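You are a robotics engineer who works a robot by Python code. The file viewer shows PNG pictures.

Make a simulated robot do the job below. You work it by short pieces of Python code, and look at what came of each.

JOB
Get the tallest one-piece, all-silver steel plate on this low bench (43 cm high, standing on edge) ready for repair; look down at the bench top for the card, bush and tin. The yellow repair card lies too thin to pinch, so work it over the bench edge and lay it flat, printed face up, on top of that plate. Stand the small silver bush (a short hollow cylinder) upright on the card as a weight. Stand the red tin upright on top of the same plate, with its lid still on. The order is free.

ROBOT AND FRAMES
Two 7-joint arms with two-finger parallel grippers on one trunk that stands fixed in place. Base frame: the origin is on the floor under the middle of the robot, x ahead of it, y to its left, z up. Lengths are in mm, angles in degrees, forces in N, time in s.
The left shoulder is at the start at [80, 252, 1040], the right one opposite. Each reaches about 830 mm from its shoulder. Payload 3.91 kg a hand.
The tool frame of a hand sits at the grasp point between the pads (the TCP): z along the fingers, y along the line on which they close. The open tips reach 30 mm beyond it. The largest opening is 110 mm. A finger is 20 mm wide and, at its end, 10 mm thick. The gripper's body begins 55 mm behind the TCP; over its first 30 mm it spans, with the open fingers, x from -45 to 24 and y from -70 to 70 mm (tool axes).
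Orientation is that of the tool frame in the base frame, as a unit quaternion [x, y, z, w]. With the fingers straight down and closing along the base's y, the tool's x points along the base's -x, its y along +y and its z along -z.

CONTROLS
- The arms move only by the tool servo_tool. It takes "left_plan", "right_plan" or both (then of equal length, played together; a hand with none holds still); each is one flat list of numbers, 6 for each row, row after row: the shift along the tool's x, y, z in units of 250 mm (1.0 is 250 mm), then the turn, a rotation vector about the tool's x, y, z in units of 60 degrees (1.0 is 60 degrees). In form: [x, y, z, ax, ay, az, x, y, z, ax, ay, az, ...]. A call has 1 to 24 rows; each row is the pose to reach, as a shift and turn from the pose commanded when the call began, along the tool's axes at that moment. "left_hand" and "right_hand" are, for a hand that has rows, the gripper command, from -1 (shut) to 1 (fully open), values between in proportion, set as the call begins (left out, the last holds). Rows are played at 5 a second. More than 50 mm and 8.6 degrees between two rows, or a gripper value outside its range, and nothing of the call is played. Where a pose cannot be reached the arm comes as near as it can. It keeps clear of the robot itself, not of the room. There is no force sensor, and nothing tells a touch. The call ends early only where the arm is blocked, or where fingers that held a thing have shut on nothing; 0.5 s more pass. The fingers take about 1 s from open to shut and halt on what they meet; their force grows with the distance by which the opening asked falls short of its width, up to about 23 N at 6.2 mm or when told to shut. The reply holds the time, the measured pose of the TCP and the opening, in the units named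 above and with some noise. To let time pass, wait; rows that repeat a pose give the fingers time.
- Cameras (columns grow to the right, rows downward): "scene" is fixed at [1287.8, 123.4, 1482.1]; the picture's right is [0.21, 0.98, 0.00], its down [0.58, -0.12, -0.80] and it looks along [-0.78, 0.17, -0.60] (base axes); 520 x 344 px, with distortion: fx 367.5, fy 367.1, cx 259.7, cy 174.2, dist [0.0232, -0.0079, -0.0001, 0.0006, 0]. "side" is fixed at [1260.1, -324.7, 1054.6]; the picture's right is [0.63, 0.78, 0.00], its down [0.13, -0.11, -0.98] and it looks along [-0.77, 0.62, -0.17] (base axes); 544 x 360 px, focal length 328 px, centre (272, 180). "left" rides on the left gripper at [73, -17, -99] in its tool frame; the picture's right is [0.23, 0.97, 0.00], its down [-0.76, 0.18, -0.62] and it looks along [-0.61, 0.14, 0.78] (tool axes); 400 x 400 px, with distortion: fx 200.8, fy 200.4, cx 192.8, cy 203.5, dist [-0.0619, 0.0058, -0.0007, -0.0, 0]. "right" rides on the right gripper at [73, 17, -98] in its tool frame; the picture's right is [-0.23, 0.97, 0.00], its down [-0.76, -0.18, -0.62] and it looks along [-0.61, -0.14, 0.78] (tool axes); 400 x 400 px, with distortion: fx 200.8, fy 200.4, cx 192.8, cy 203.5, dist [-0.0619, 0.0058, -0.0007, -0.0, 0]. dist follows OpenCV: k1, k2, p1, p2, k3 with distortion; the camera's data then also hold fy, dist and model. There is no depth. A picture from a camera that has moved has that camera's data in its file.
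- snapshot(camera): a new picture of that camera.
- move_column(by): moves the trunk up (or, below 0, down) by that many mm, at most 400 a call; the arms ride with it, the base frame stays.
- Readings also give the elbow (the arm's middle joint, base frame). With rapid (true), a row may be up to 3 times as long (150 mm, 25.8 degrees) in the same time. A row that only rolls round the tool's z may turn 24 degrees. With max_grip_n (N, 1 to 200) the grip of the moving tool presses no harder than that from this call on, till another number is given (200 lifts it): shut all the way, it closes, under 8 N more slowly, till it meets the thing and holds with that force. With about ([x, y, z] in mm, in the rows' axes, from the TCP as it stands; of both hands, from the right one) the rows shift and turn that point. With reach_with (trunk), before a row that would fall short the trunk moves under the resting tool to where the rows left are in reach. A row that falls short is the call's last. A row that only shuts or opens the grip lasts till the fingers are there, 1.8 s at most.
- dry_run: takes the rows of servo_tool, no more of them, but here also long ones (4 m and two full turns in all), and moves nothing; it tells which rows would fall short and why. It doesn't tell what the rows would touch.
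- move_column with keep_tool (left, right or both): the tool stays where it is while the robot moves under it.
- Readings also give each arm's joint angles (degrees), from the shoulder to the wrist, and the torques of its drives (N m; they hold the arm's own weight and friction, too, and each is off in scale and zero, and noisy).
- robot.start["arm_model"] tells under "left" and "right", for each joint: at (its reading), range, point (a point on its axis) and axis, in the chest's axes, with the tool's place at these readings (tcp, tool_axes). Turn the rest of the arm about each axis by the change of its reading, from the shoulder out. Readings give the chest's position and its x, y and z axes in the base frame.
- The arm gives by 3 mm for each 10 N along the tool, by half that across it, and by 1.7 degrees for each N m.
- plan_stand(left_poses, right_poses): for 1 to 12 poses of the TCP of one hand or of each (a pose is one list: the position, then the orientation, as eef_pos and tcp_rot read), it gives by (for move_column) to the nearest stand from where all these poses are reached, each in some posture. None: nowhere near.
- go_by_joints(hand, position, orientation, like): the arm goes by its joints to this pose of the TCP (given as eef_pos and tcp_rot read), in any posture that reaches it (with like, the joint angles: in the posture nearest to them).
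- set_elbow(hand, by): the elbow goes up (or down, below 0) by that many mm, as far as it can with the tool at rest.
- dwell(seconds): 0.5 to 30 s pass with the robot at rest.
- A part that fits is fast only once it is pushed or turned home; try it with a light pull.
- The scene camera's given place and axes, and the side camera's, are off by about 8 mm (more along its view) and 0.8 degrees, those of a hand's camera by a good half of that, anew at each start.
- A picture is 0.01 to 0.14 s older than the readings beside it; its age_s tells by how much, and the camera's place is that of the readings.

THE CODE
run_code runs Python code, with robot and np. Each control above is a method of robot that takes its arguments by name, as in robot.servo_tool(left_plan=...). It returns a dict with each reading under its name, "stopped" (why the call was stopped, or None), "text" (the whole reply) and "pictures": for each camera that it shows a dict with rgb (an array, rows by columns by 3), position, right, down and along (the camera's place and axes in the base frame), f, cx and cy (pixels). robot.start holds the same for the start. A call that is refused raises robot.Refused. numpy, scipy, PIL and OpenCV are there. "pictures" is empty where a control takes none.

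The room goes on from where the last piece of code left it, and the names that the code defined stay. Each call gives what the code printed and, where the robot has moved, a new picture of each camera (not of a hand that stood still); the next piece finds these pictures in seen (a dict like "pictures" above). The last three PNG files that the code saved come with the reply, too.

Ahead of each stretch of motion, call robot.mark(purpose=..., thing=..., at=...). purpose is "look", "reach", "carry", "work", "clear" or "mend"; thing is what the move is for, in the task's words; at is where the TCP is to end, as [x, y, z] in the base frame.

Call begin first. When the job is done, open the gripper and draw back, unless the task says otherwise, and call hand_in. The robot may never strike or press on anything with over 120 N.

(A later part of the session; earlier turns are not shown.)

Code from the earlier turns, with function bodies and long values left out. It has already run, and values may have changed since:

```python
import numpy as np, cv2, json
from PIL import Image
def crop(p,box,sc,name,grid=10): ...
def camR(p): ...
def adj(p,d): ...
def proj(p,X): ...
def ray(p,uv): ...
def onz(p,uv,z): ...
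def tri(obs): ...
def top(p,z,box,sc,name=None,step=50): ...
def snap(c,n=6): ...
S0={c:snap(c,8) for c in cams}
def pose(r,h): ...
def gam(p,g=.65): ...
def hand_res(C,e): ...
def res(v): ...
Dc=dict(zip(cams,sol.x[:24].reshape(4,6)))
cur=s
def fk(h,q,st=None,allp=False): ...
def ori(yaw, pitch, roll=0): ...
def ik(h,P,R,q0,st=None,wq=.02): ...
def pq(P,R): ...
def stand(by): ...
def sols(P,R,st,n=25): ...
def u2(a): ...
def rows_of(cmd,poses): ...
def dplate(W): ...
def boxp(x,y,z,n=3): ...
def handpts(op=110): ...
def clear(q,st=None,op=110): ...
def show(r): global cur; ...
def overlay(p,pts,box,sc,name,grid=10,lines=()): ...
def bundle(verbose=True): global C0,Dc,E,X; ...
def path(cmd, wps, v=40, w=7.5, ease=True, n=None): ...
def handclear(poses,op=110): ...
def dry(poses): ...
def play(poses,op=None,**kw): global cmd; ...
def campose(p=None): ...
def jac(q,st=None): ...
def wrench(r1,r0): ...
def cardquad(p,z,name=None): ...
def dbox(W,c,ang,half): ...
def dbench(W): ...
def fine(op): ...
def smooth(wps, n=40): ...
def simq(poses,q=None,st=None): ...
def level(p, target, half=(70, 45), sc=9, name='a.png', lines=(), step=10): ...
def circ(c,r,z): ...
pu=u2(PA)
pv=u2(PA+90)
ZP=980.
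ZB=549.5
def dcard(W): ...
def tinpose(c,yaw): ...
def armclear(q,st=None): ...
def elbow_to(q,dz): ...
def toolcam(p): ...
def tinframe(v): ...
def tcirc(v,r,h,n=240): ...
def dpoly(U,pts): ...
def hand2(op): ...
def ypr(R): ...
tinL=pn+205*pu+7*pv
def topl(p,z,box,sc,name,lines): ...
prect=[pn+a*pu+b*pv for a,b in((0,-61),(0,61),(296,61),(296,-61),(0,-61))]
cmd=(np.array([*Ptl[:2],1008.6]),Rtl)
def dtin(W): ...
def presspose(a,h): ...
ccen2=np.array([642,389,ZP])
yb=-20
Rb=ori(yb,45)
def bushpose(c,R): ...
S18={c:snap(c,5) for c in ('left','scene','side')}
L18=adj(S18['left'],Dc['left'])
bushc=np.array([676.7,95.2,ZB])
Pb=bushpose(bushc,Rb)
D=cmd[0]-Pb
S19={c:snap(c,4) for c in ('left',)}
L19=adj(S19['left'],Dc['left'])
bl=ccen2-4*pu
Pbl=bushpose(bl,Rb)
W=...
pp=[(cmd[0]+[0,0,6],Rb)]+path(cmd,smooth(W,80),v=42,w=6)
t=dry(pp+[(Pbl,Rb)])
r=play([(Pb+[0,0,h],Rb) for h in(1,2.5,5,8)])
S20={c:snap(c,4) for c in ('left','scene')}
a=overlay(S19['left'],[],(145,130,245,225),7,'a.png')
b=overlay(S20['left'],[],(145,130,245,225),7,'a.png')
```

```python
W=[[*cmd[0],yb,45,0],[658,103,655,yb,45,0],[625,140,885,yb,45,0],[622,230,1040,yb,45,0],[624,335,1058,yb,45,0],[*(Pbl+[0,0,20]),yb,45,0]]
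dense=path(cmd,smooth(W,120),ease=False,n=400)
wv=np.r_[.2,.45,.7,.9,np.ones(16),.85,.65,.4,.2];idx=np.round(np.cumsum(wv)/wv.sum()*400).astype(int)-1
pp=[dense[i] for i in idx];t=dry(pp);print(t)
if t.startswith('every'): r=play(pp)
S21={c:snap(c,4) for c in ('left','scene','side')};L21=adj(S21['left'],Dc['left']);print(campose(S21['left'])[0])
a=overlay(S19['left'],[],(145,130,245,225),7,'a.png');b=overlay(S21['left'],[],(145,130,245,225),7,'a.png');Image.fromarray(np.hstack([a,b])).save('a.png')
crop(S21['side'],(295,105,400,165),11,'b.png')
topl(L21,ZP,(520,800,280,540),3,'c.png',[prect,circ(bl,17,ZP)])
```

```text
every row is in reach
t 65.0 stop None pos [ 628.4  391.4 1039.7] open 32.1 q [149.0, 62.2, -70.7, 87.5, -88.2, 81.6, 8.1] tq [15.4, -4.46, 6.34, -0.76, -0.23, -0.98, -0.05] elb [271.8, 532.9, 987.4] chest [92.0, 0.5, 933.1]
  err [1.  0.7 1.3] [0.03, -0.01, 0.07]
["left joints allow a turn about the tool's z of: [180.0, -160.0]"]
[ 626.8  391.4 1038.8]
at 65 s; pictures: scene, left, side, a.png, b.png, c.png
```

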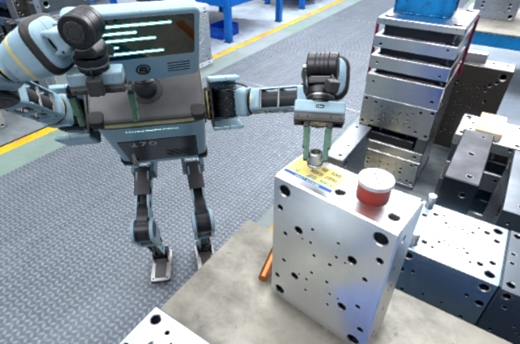

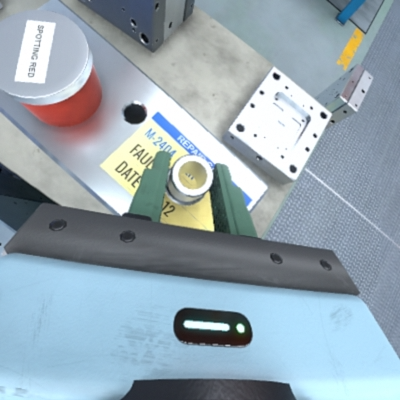

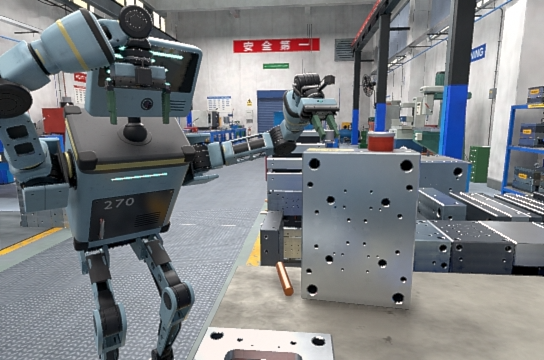

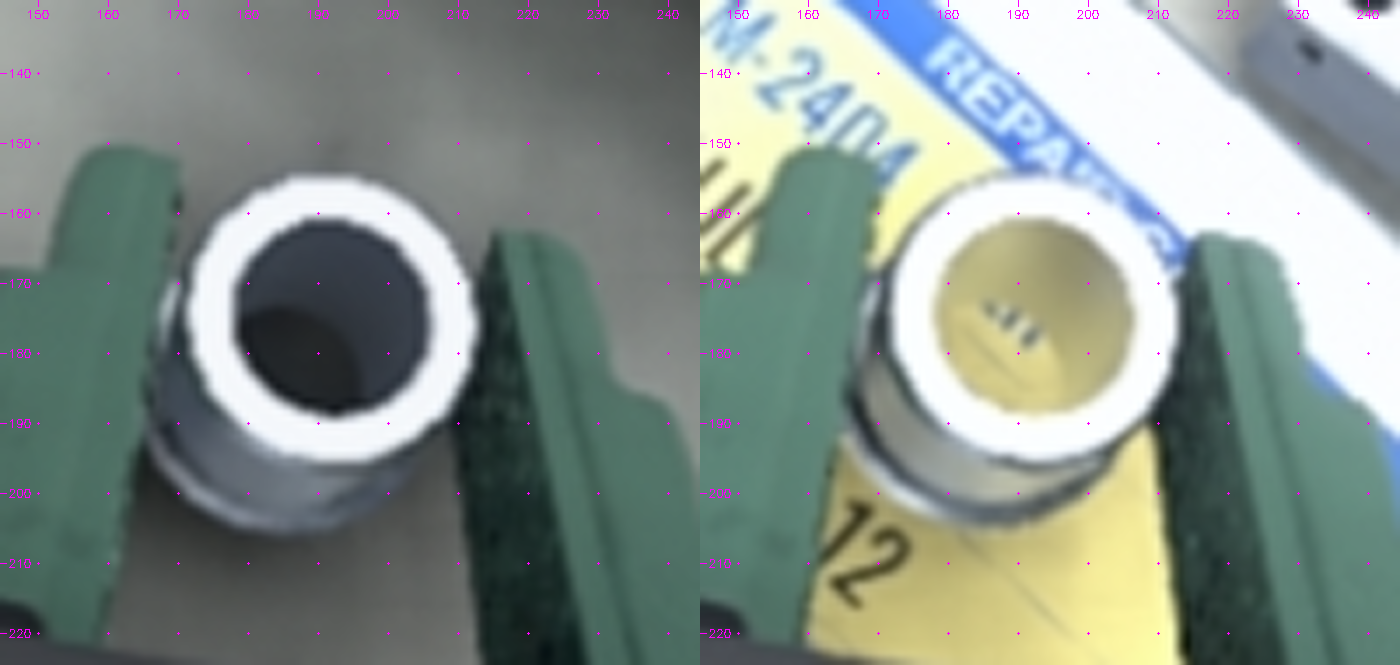

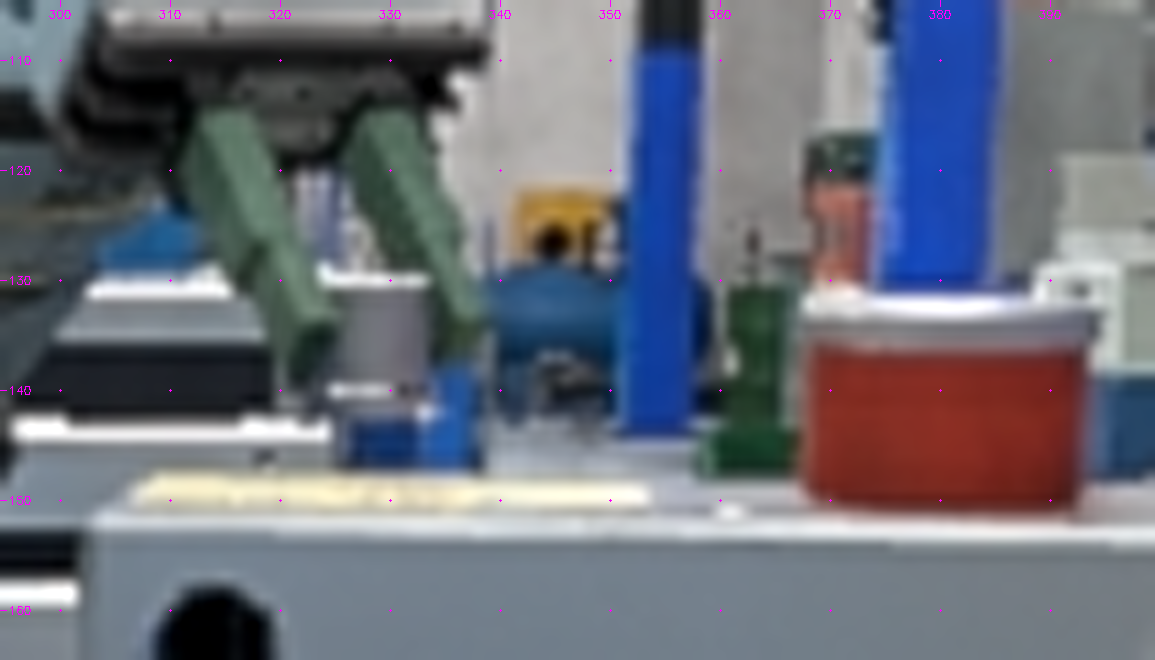

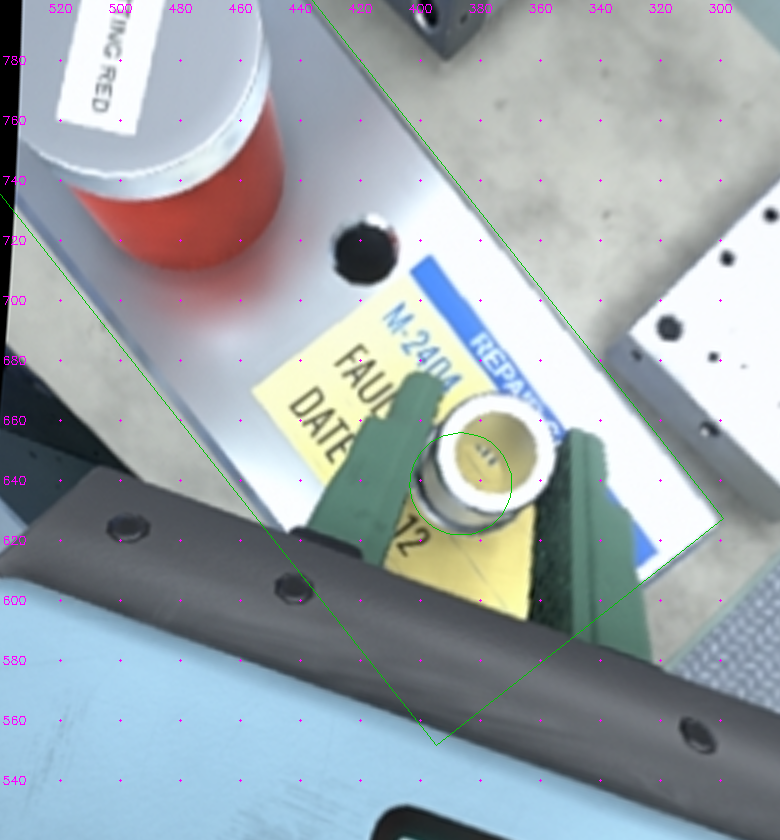

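```python
rb=cur
r=play([(Pbl+[0,0,h],Rb) for h in(16,9,4,1.5,0,-1)])
dq=r['left_joint torques'][5]-rb['left_joint torques'][5];print(dq,r['left_eef_pos'][2]-rb['left_eef_pos'][2])
if dq>.4:
    robot.mark(purpose='clear',thing='small silver bush',at=[520,440,1130])
    r=play([cmd],op=62)
S22={c:snap(c,4) for c in ('left','scene','side')}
a=overlay(S21['left'],[],(145,130,245,225),7,'a.png');b=overlay(S22['left'],[],(145,130,245,225),7,'a.png');Image.fromarray(np.hstack([a,b])).save('a.png')
crop(S22['side'],(295,105,400,165),11,'b.png')
```

```text
t 66.6 stop None pos [ 625.9  391.8 1019.3] open 32.1 q [146.6, 64.1, -70.8, 90.6, -88.6, 79.2, 9.0] tq [13.61, -4.17, 5.88, -0.69, -0.11, -0.54, -0.07] elb [265.9, 537.6, 979.3] chest [91.8, 0.4, 933.2]
  err [-1.5  1.1  1.9] [-0.03, -0.11, 0.18]
["left joints allow a turn about the tool's z of: [180.0, -160.0]"]
0.43999999999999995 -20.40000000000009
t 67.4 stop None pos [ 627.1  390.9 1017. ] open 62.1 q [146.5, 64.2, -70.9, 90.7, -88.6, 79.1, 9.0] tq [15.52, -3.47, 6.24, -0.39, -0.15, -0.69, -0.03] elb [264.7, 541.8, 979.2] chest [92.0, 0.4, 933.1]
  err [-0.3  0.2 -0.4] [-0.03, -0.11, 0.18]
["left joints allow a turn about the tool's z of: [180.0, -160.0]"]
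at 67 s; pictures: scene, left, side, a.png, b.png
```

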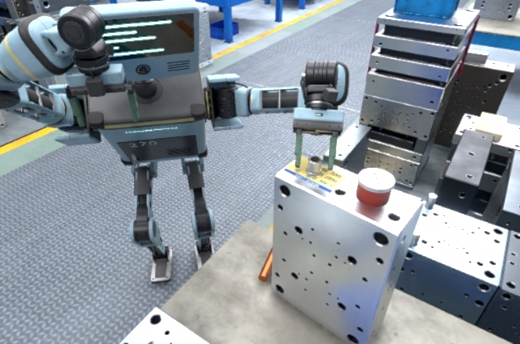

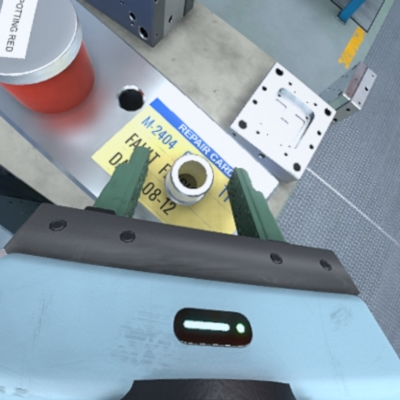

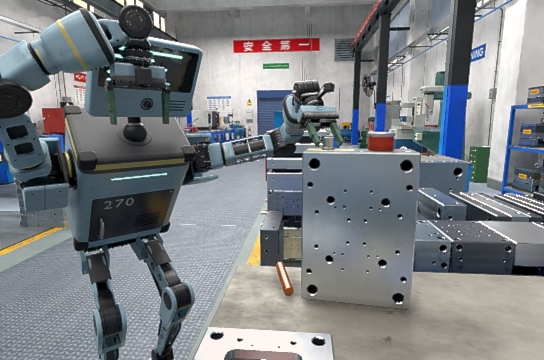

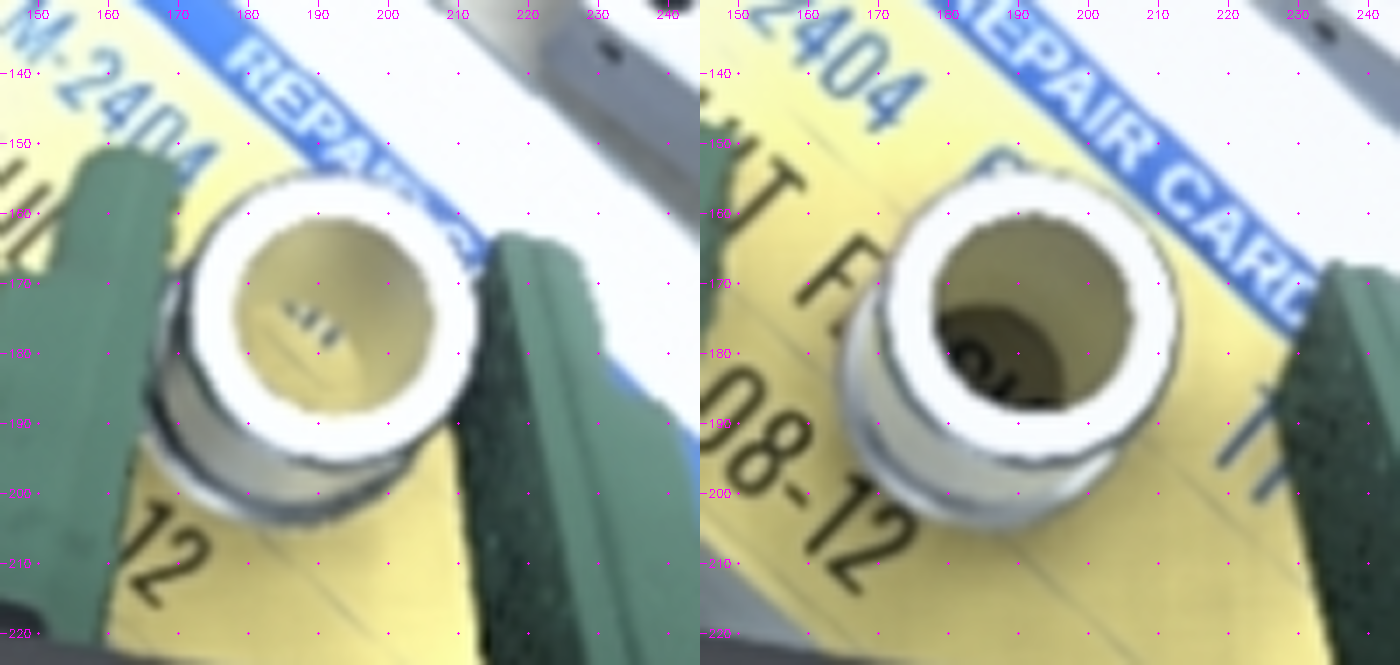

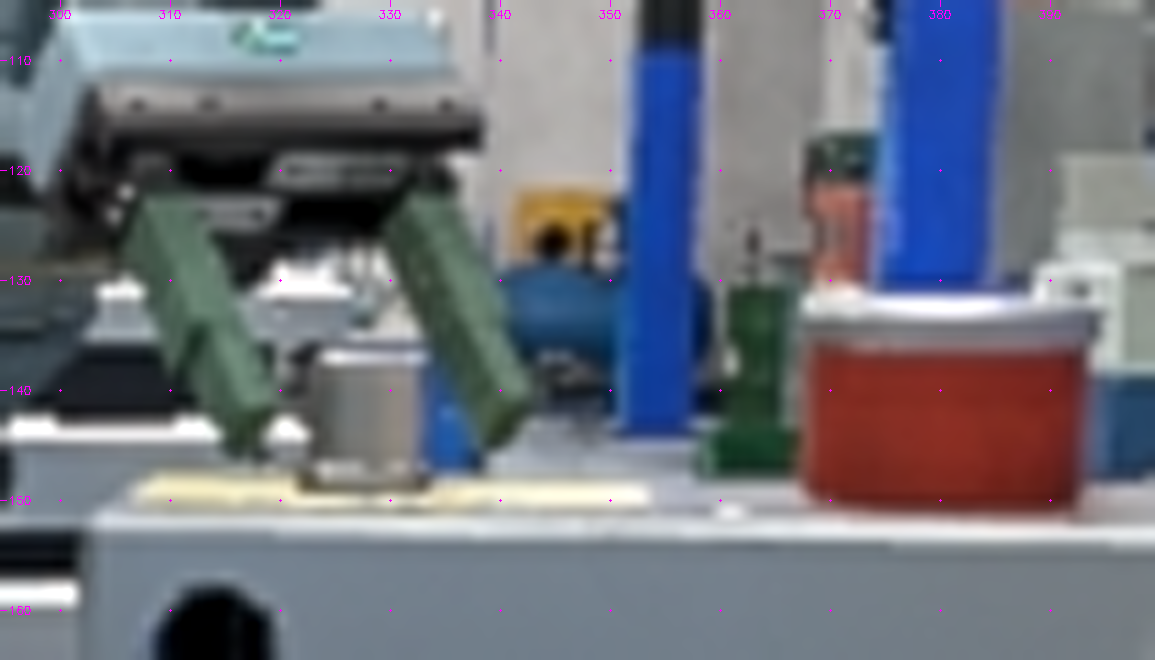

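```python
Pe=np.array([520,430,1132.]);robot.mark(purpose='clear',thing='small silver bush',at=Pe.tolist())
pp=path(cmd,[(Pe,Rb)],v=30);t=dry(pp);print(t,min(dtin(P+hand2(110)@R.T).min() for P,R in [cmd]+pp))
if t.startswith('every'): r=play(pp,op=110)
S23={c:snap(c,8) for c in ('left','scene','side')};L23=adj(S23['left'],Dc['left'])
overlay(L23,[],(20,20,300,240),4,'a.png',lines=[circ(tinL+pv,35.5,ZP+47.5)])
crop(S23['side'],(295,115,425,170),11,'b.png')
d=np.abs(S23['scene']['rgb'].astype(int)-S0['scene']['rgb']).sum(2)
Image.fromarray(cv2.resize(np.vstack([S23['scene']['rgb'],np.dstack([np.clip(d*2,0,255).astype(np.uint8)]*3)]),None,fx=1.8,fy=1.8)).save('c.png')
```

```text
every row is in reach 39.62281771934275
t 69.2 stop None pos [ 519.1  428.1 1132.1] open 110.4 q [156.9, 65.9, -57.7, 88.4, -84.1, 101.8, 8.5] tq [11.7, -6.52, 3.96, -0.75, -0.16, -0.69, 0.0] elb [241.1, 547.2, 1005.4] chest [91.9, 0.4, 933.3]
  err [-0.9 -1.9  0.1] [-0.08, -0.1, 0.28]
["left joints allow a turn about the tool's z of: [180.0, -160.0]"]
at 69 s; pictures: scene, left, side, a.png, b.png, c.png
```

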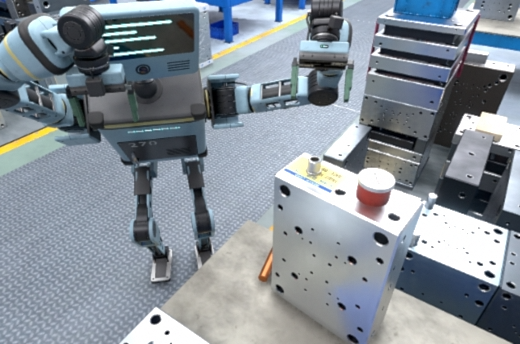

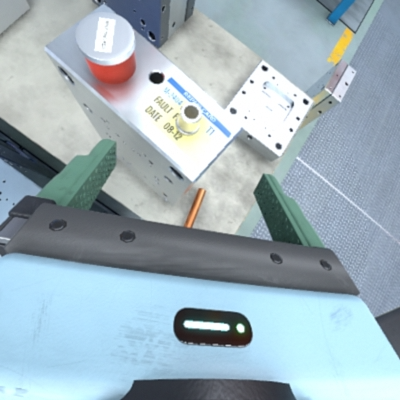

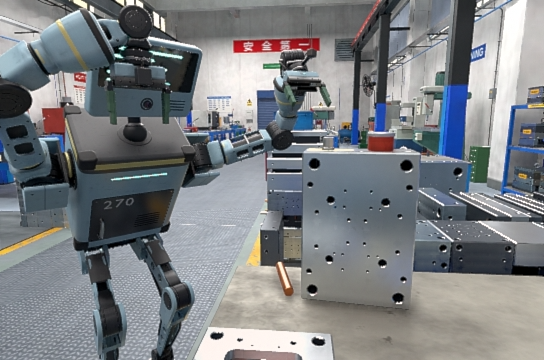

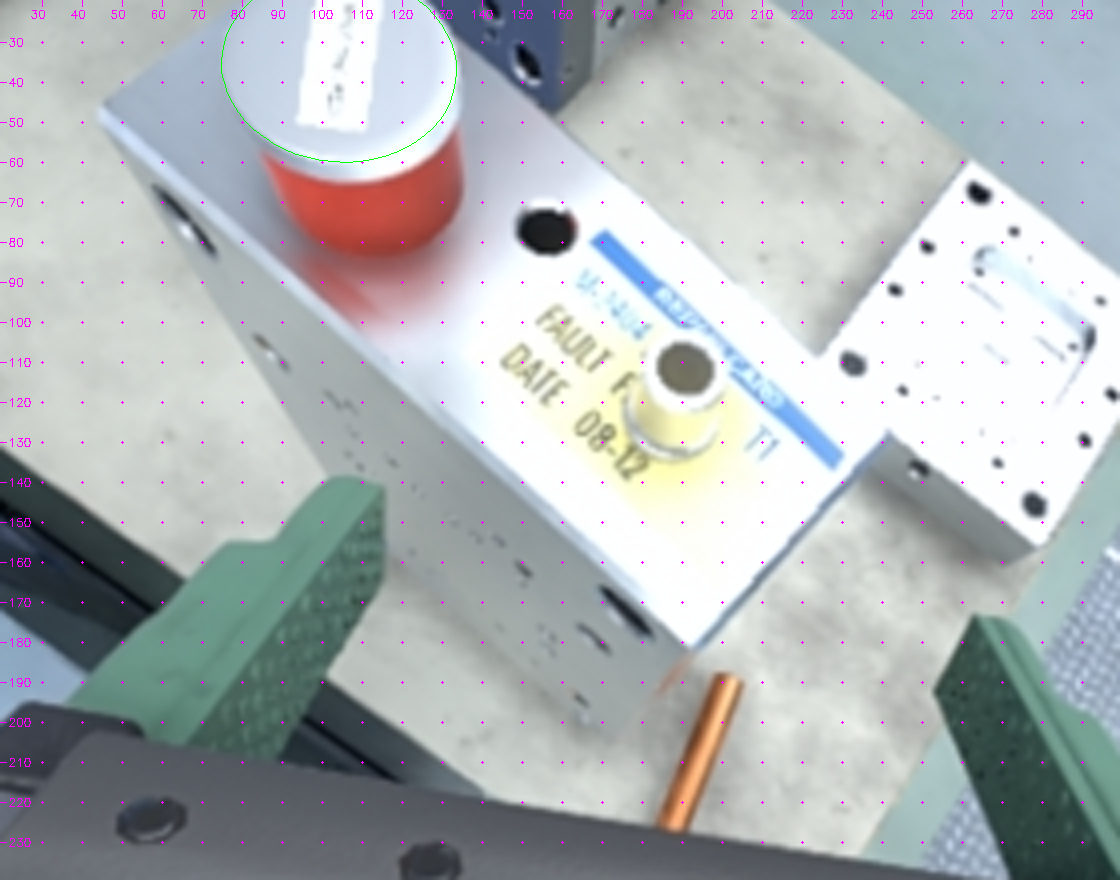

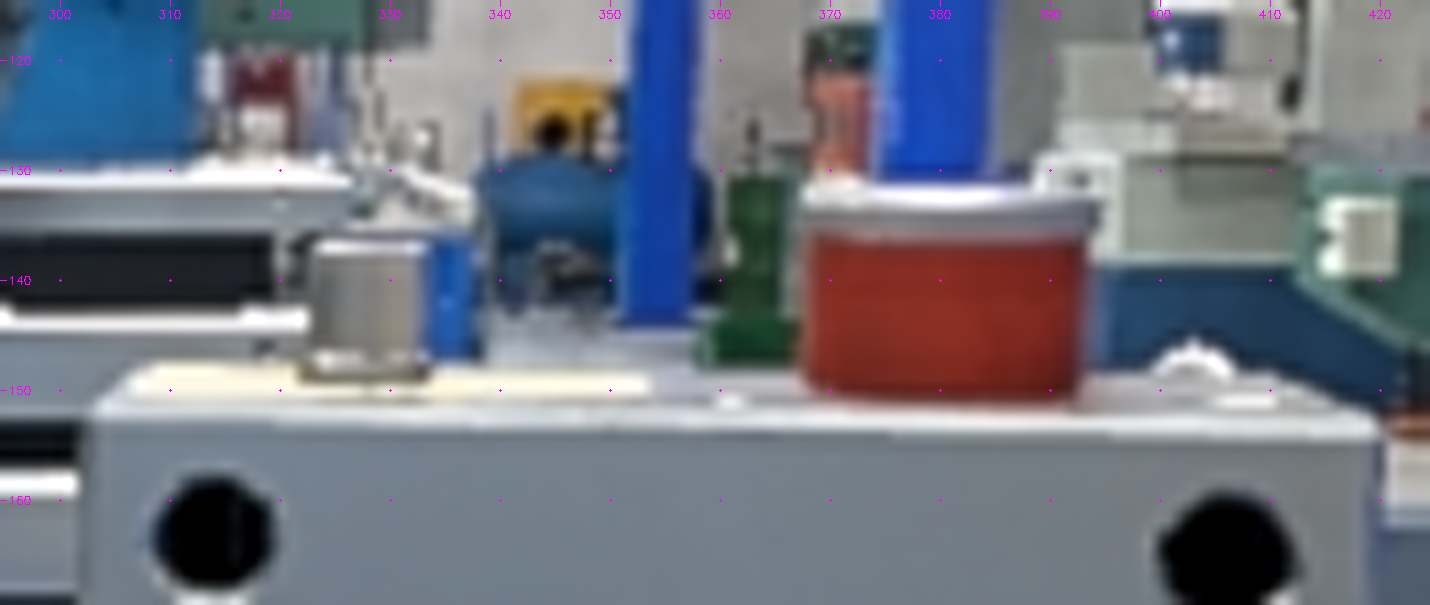

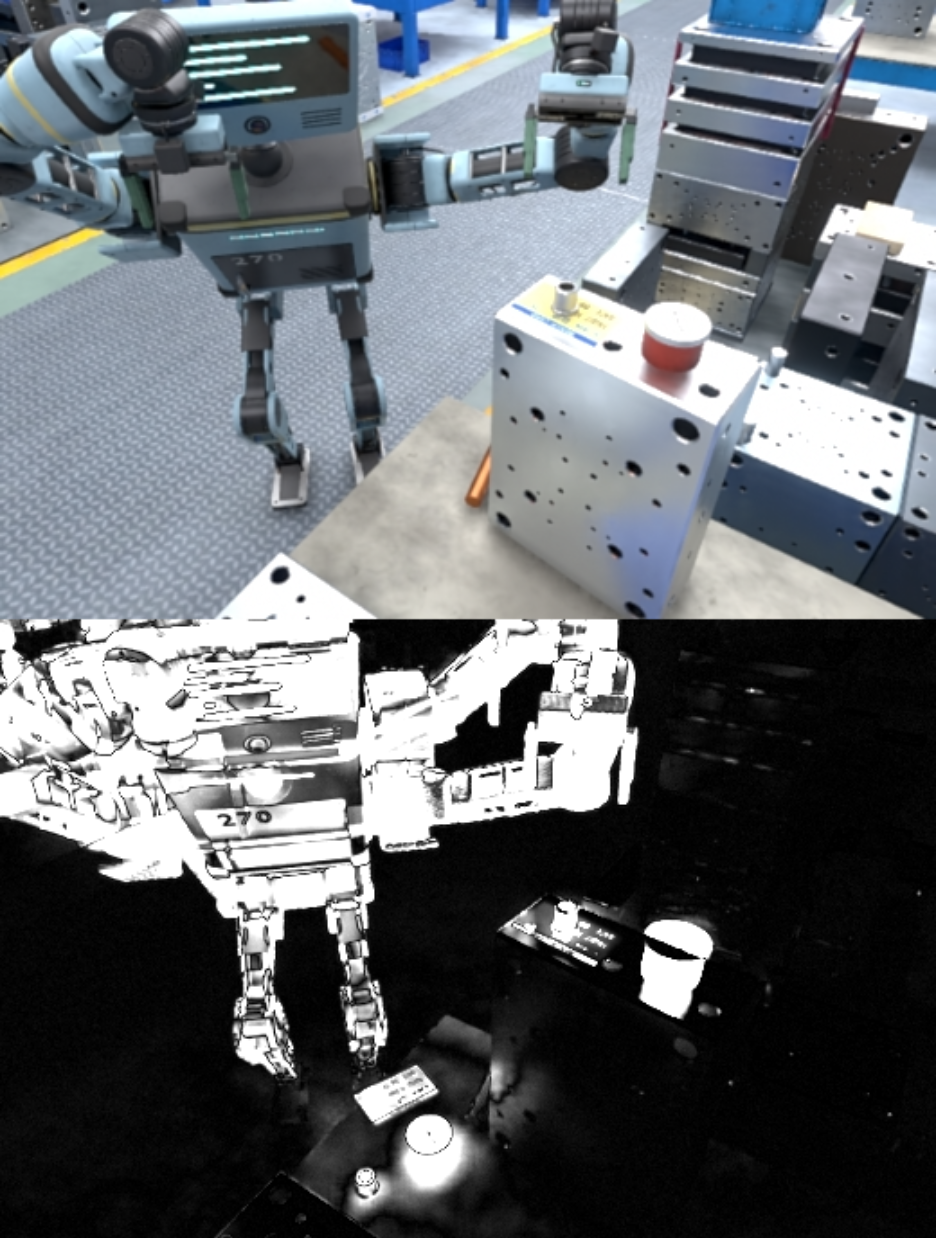

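Request:
hand_in()

```text
Handed in.
```

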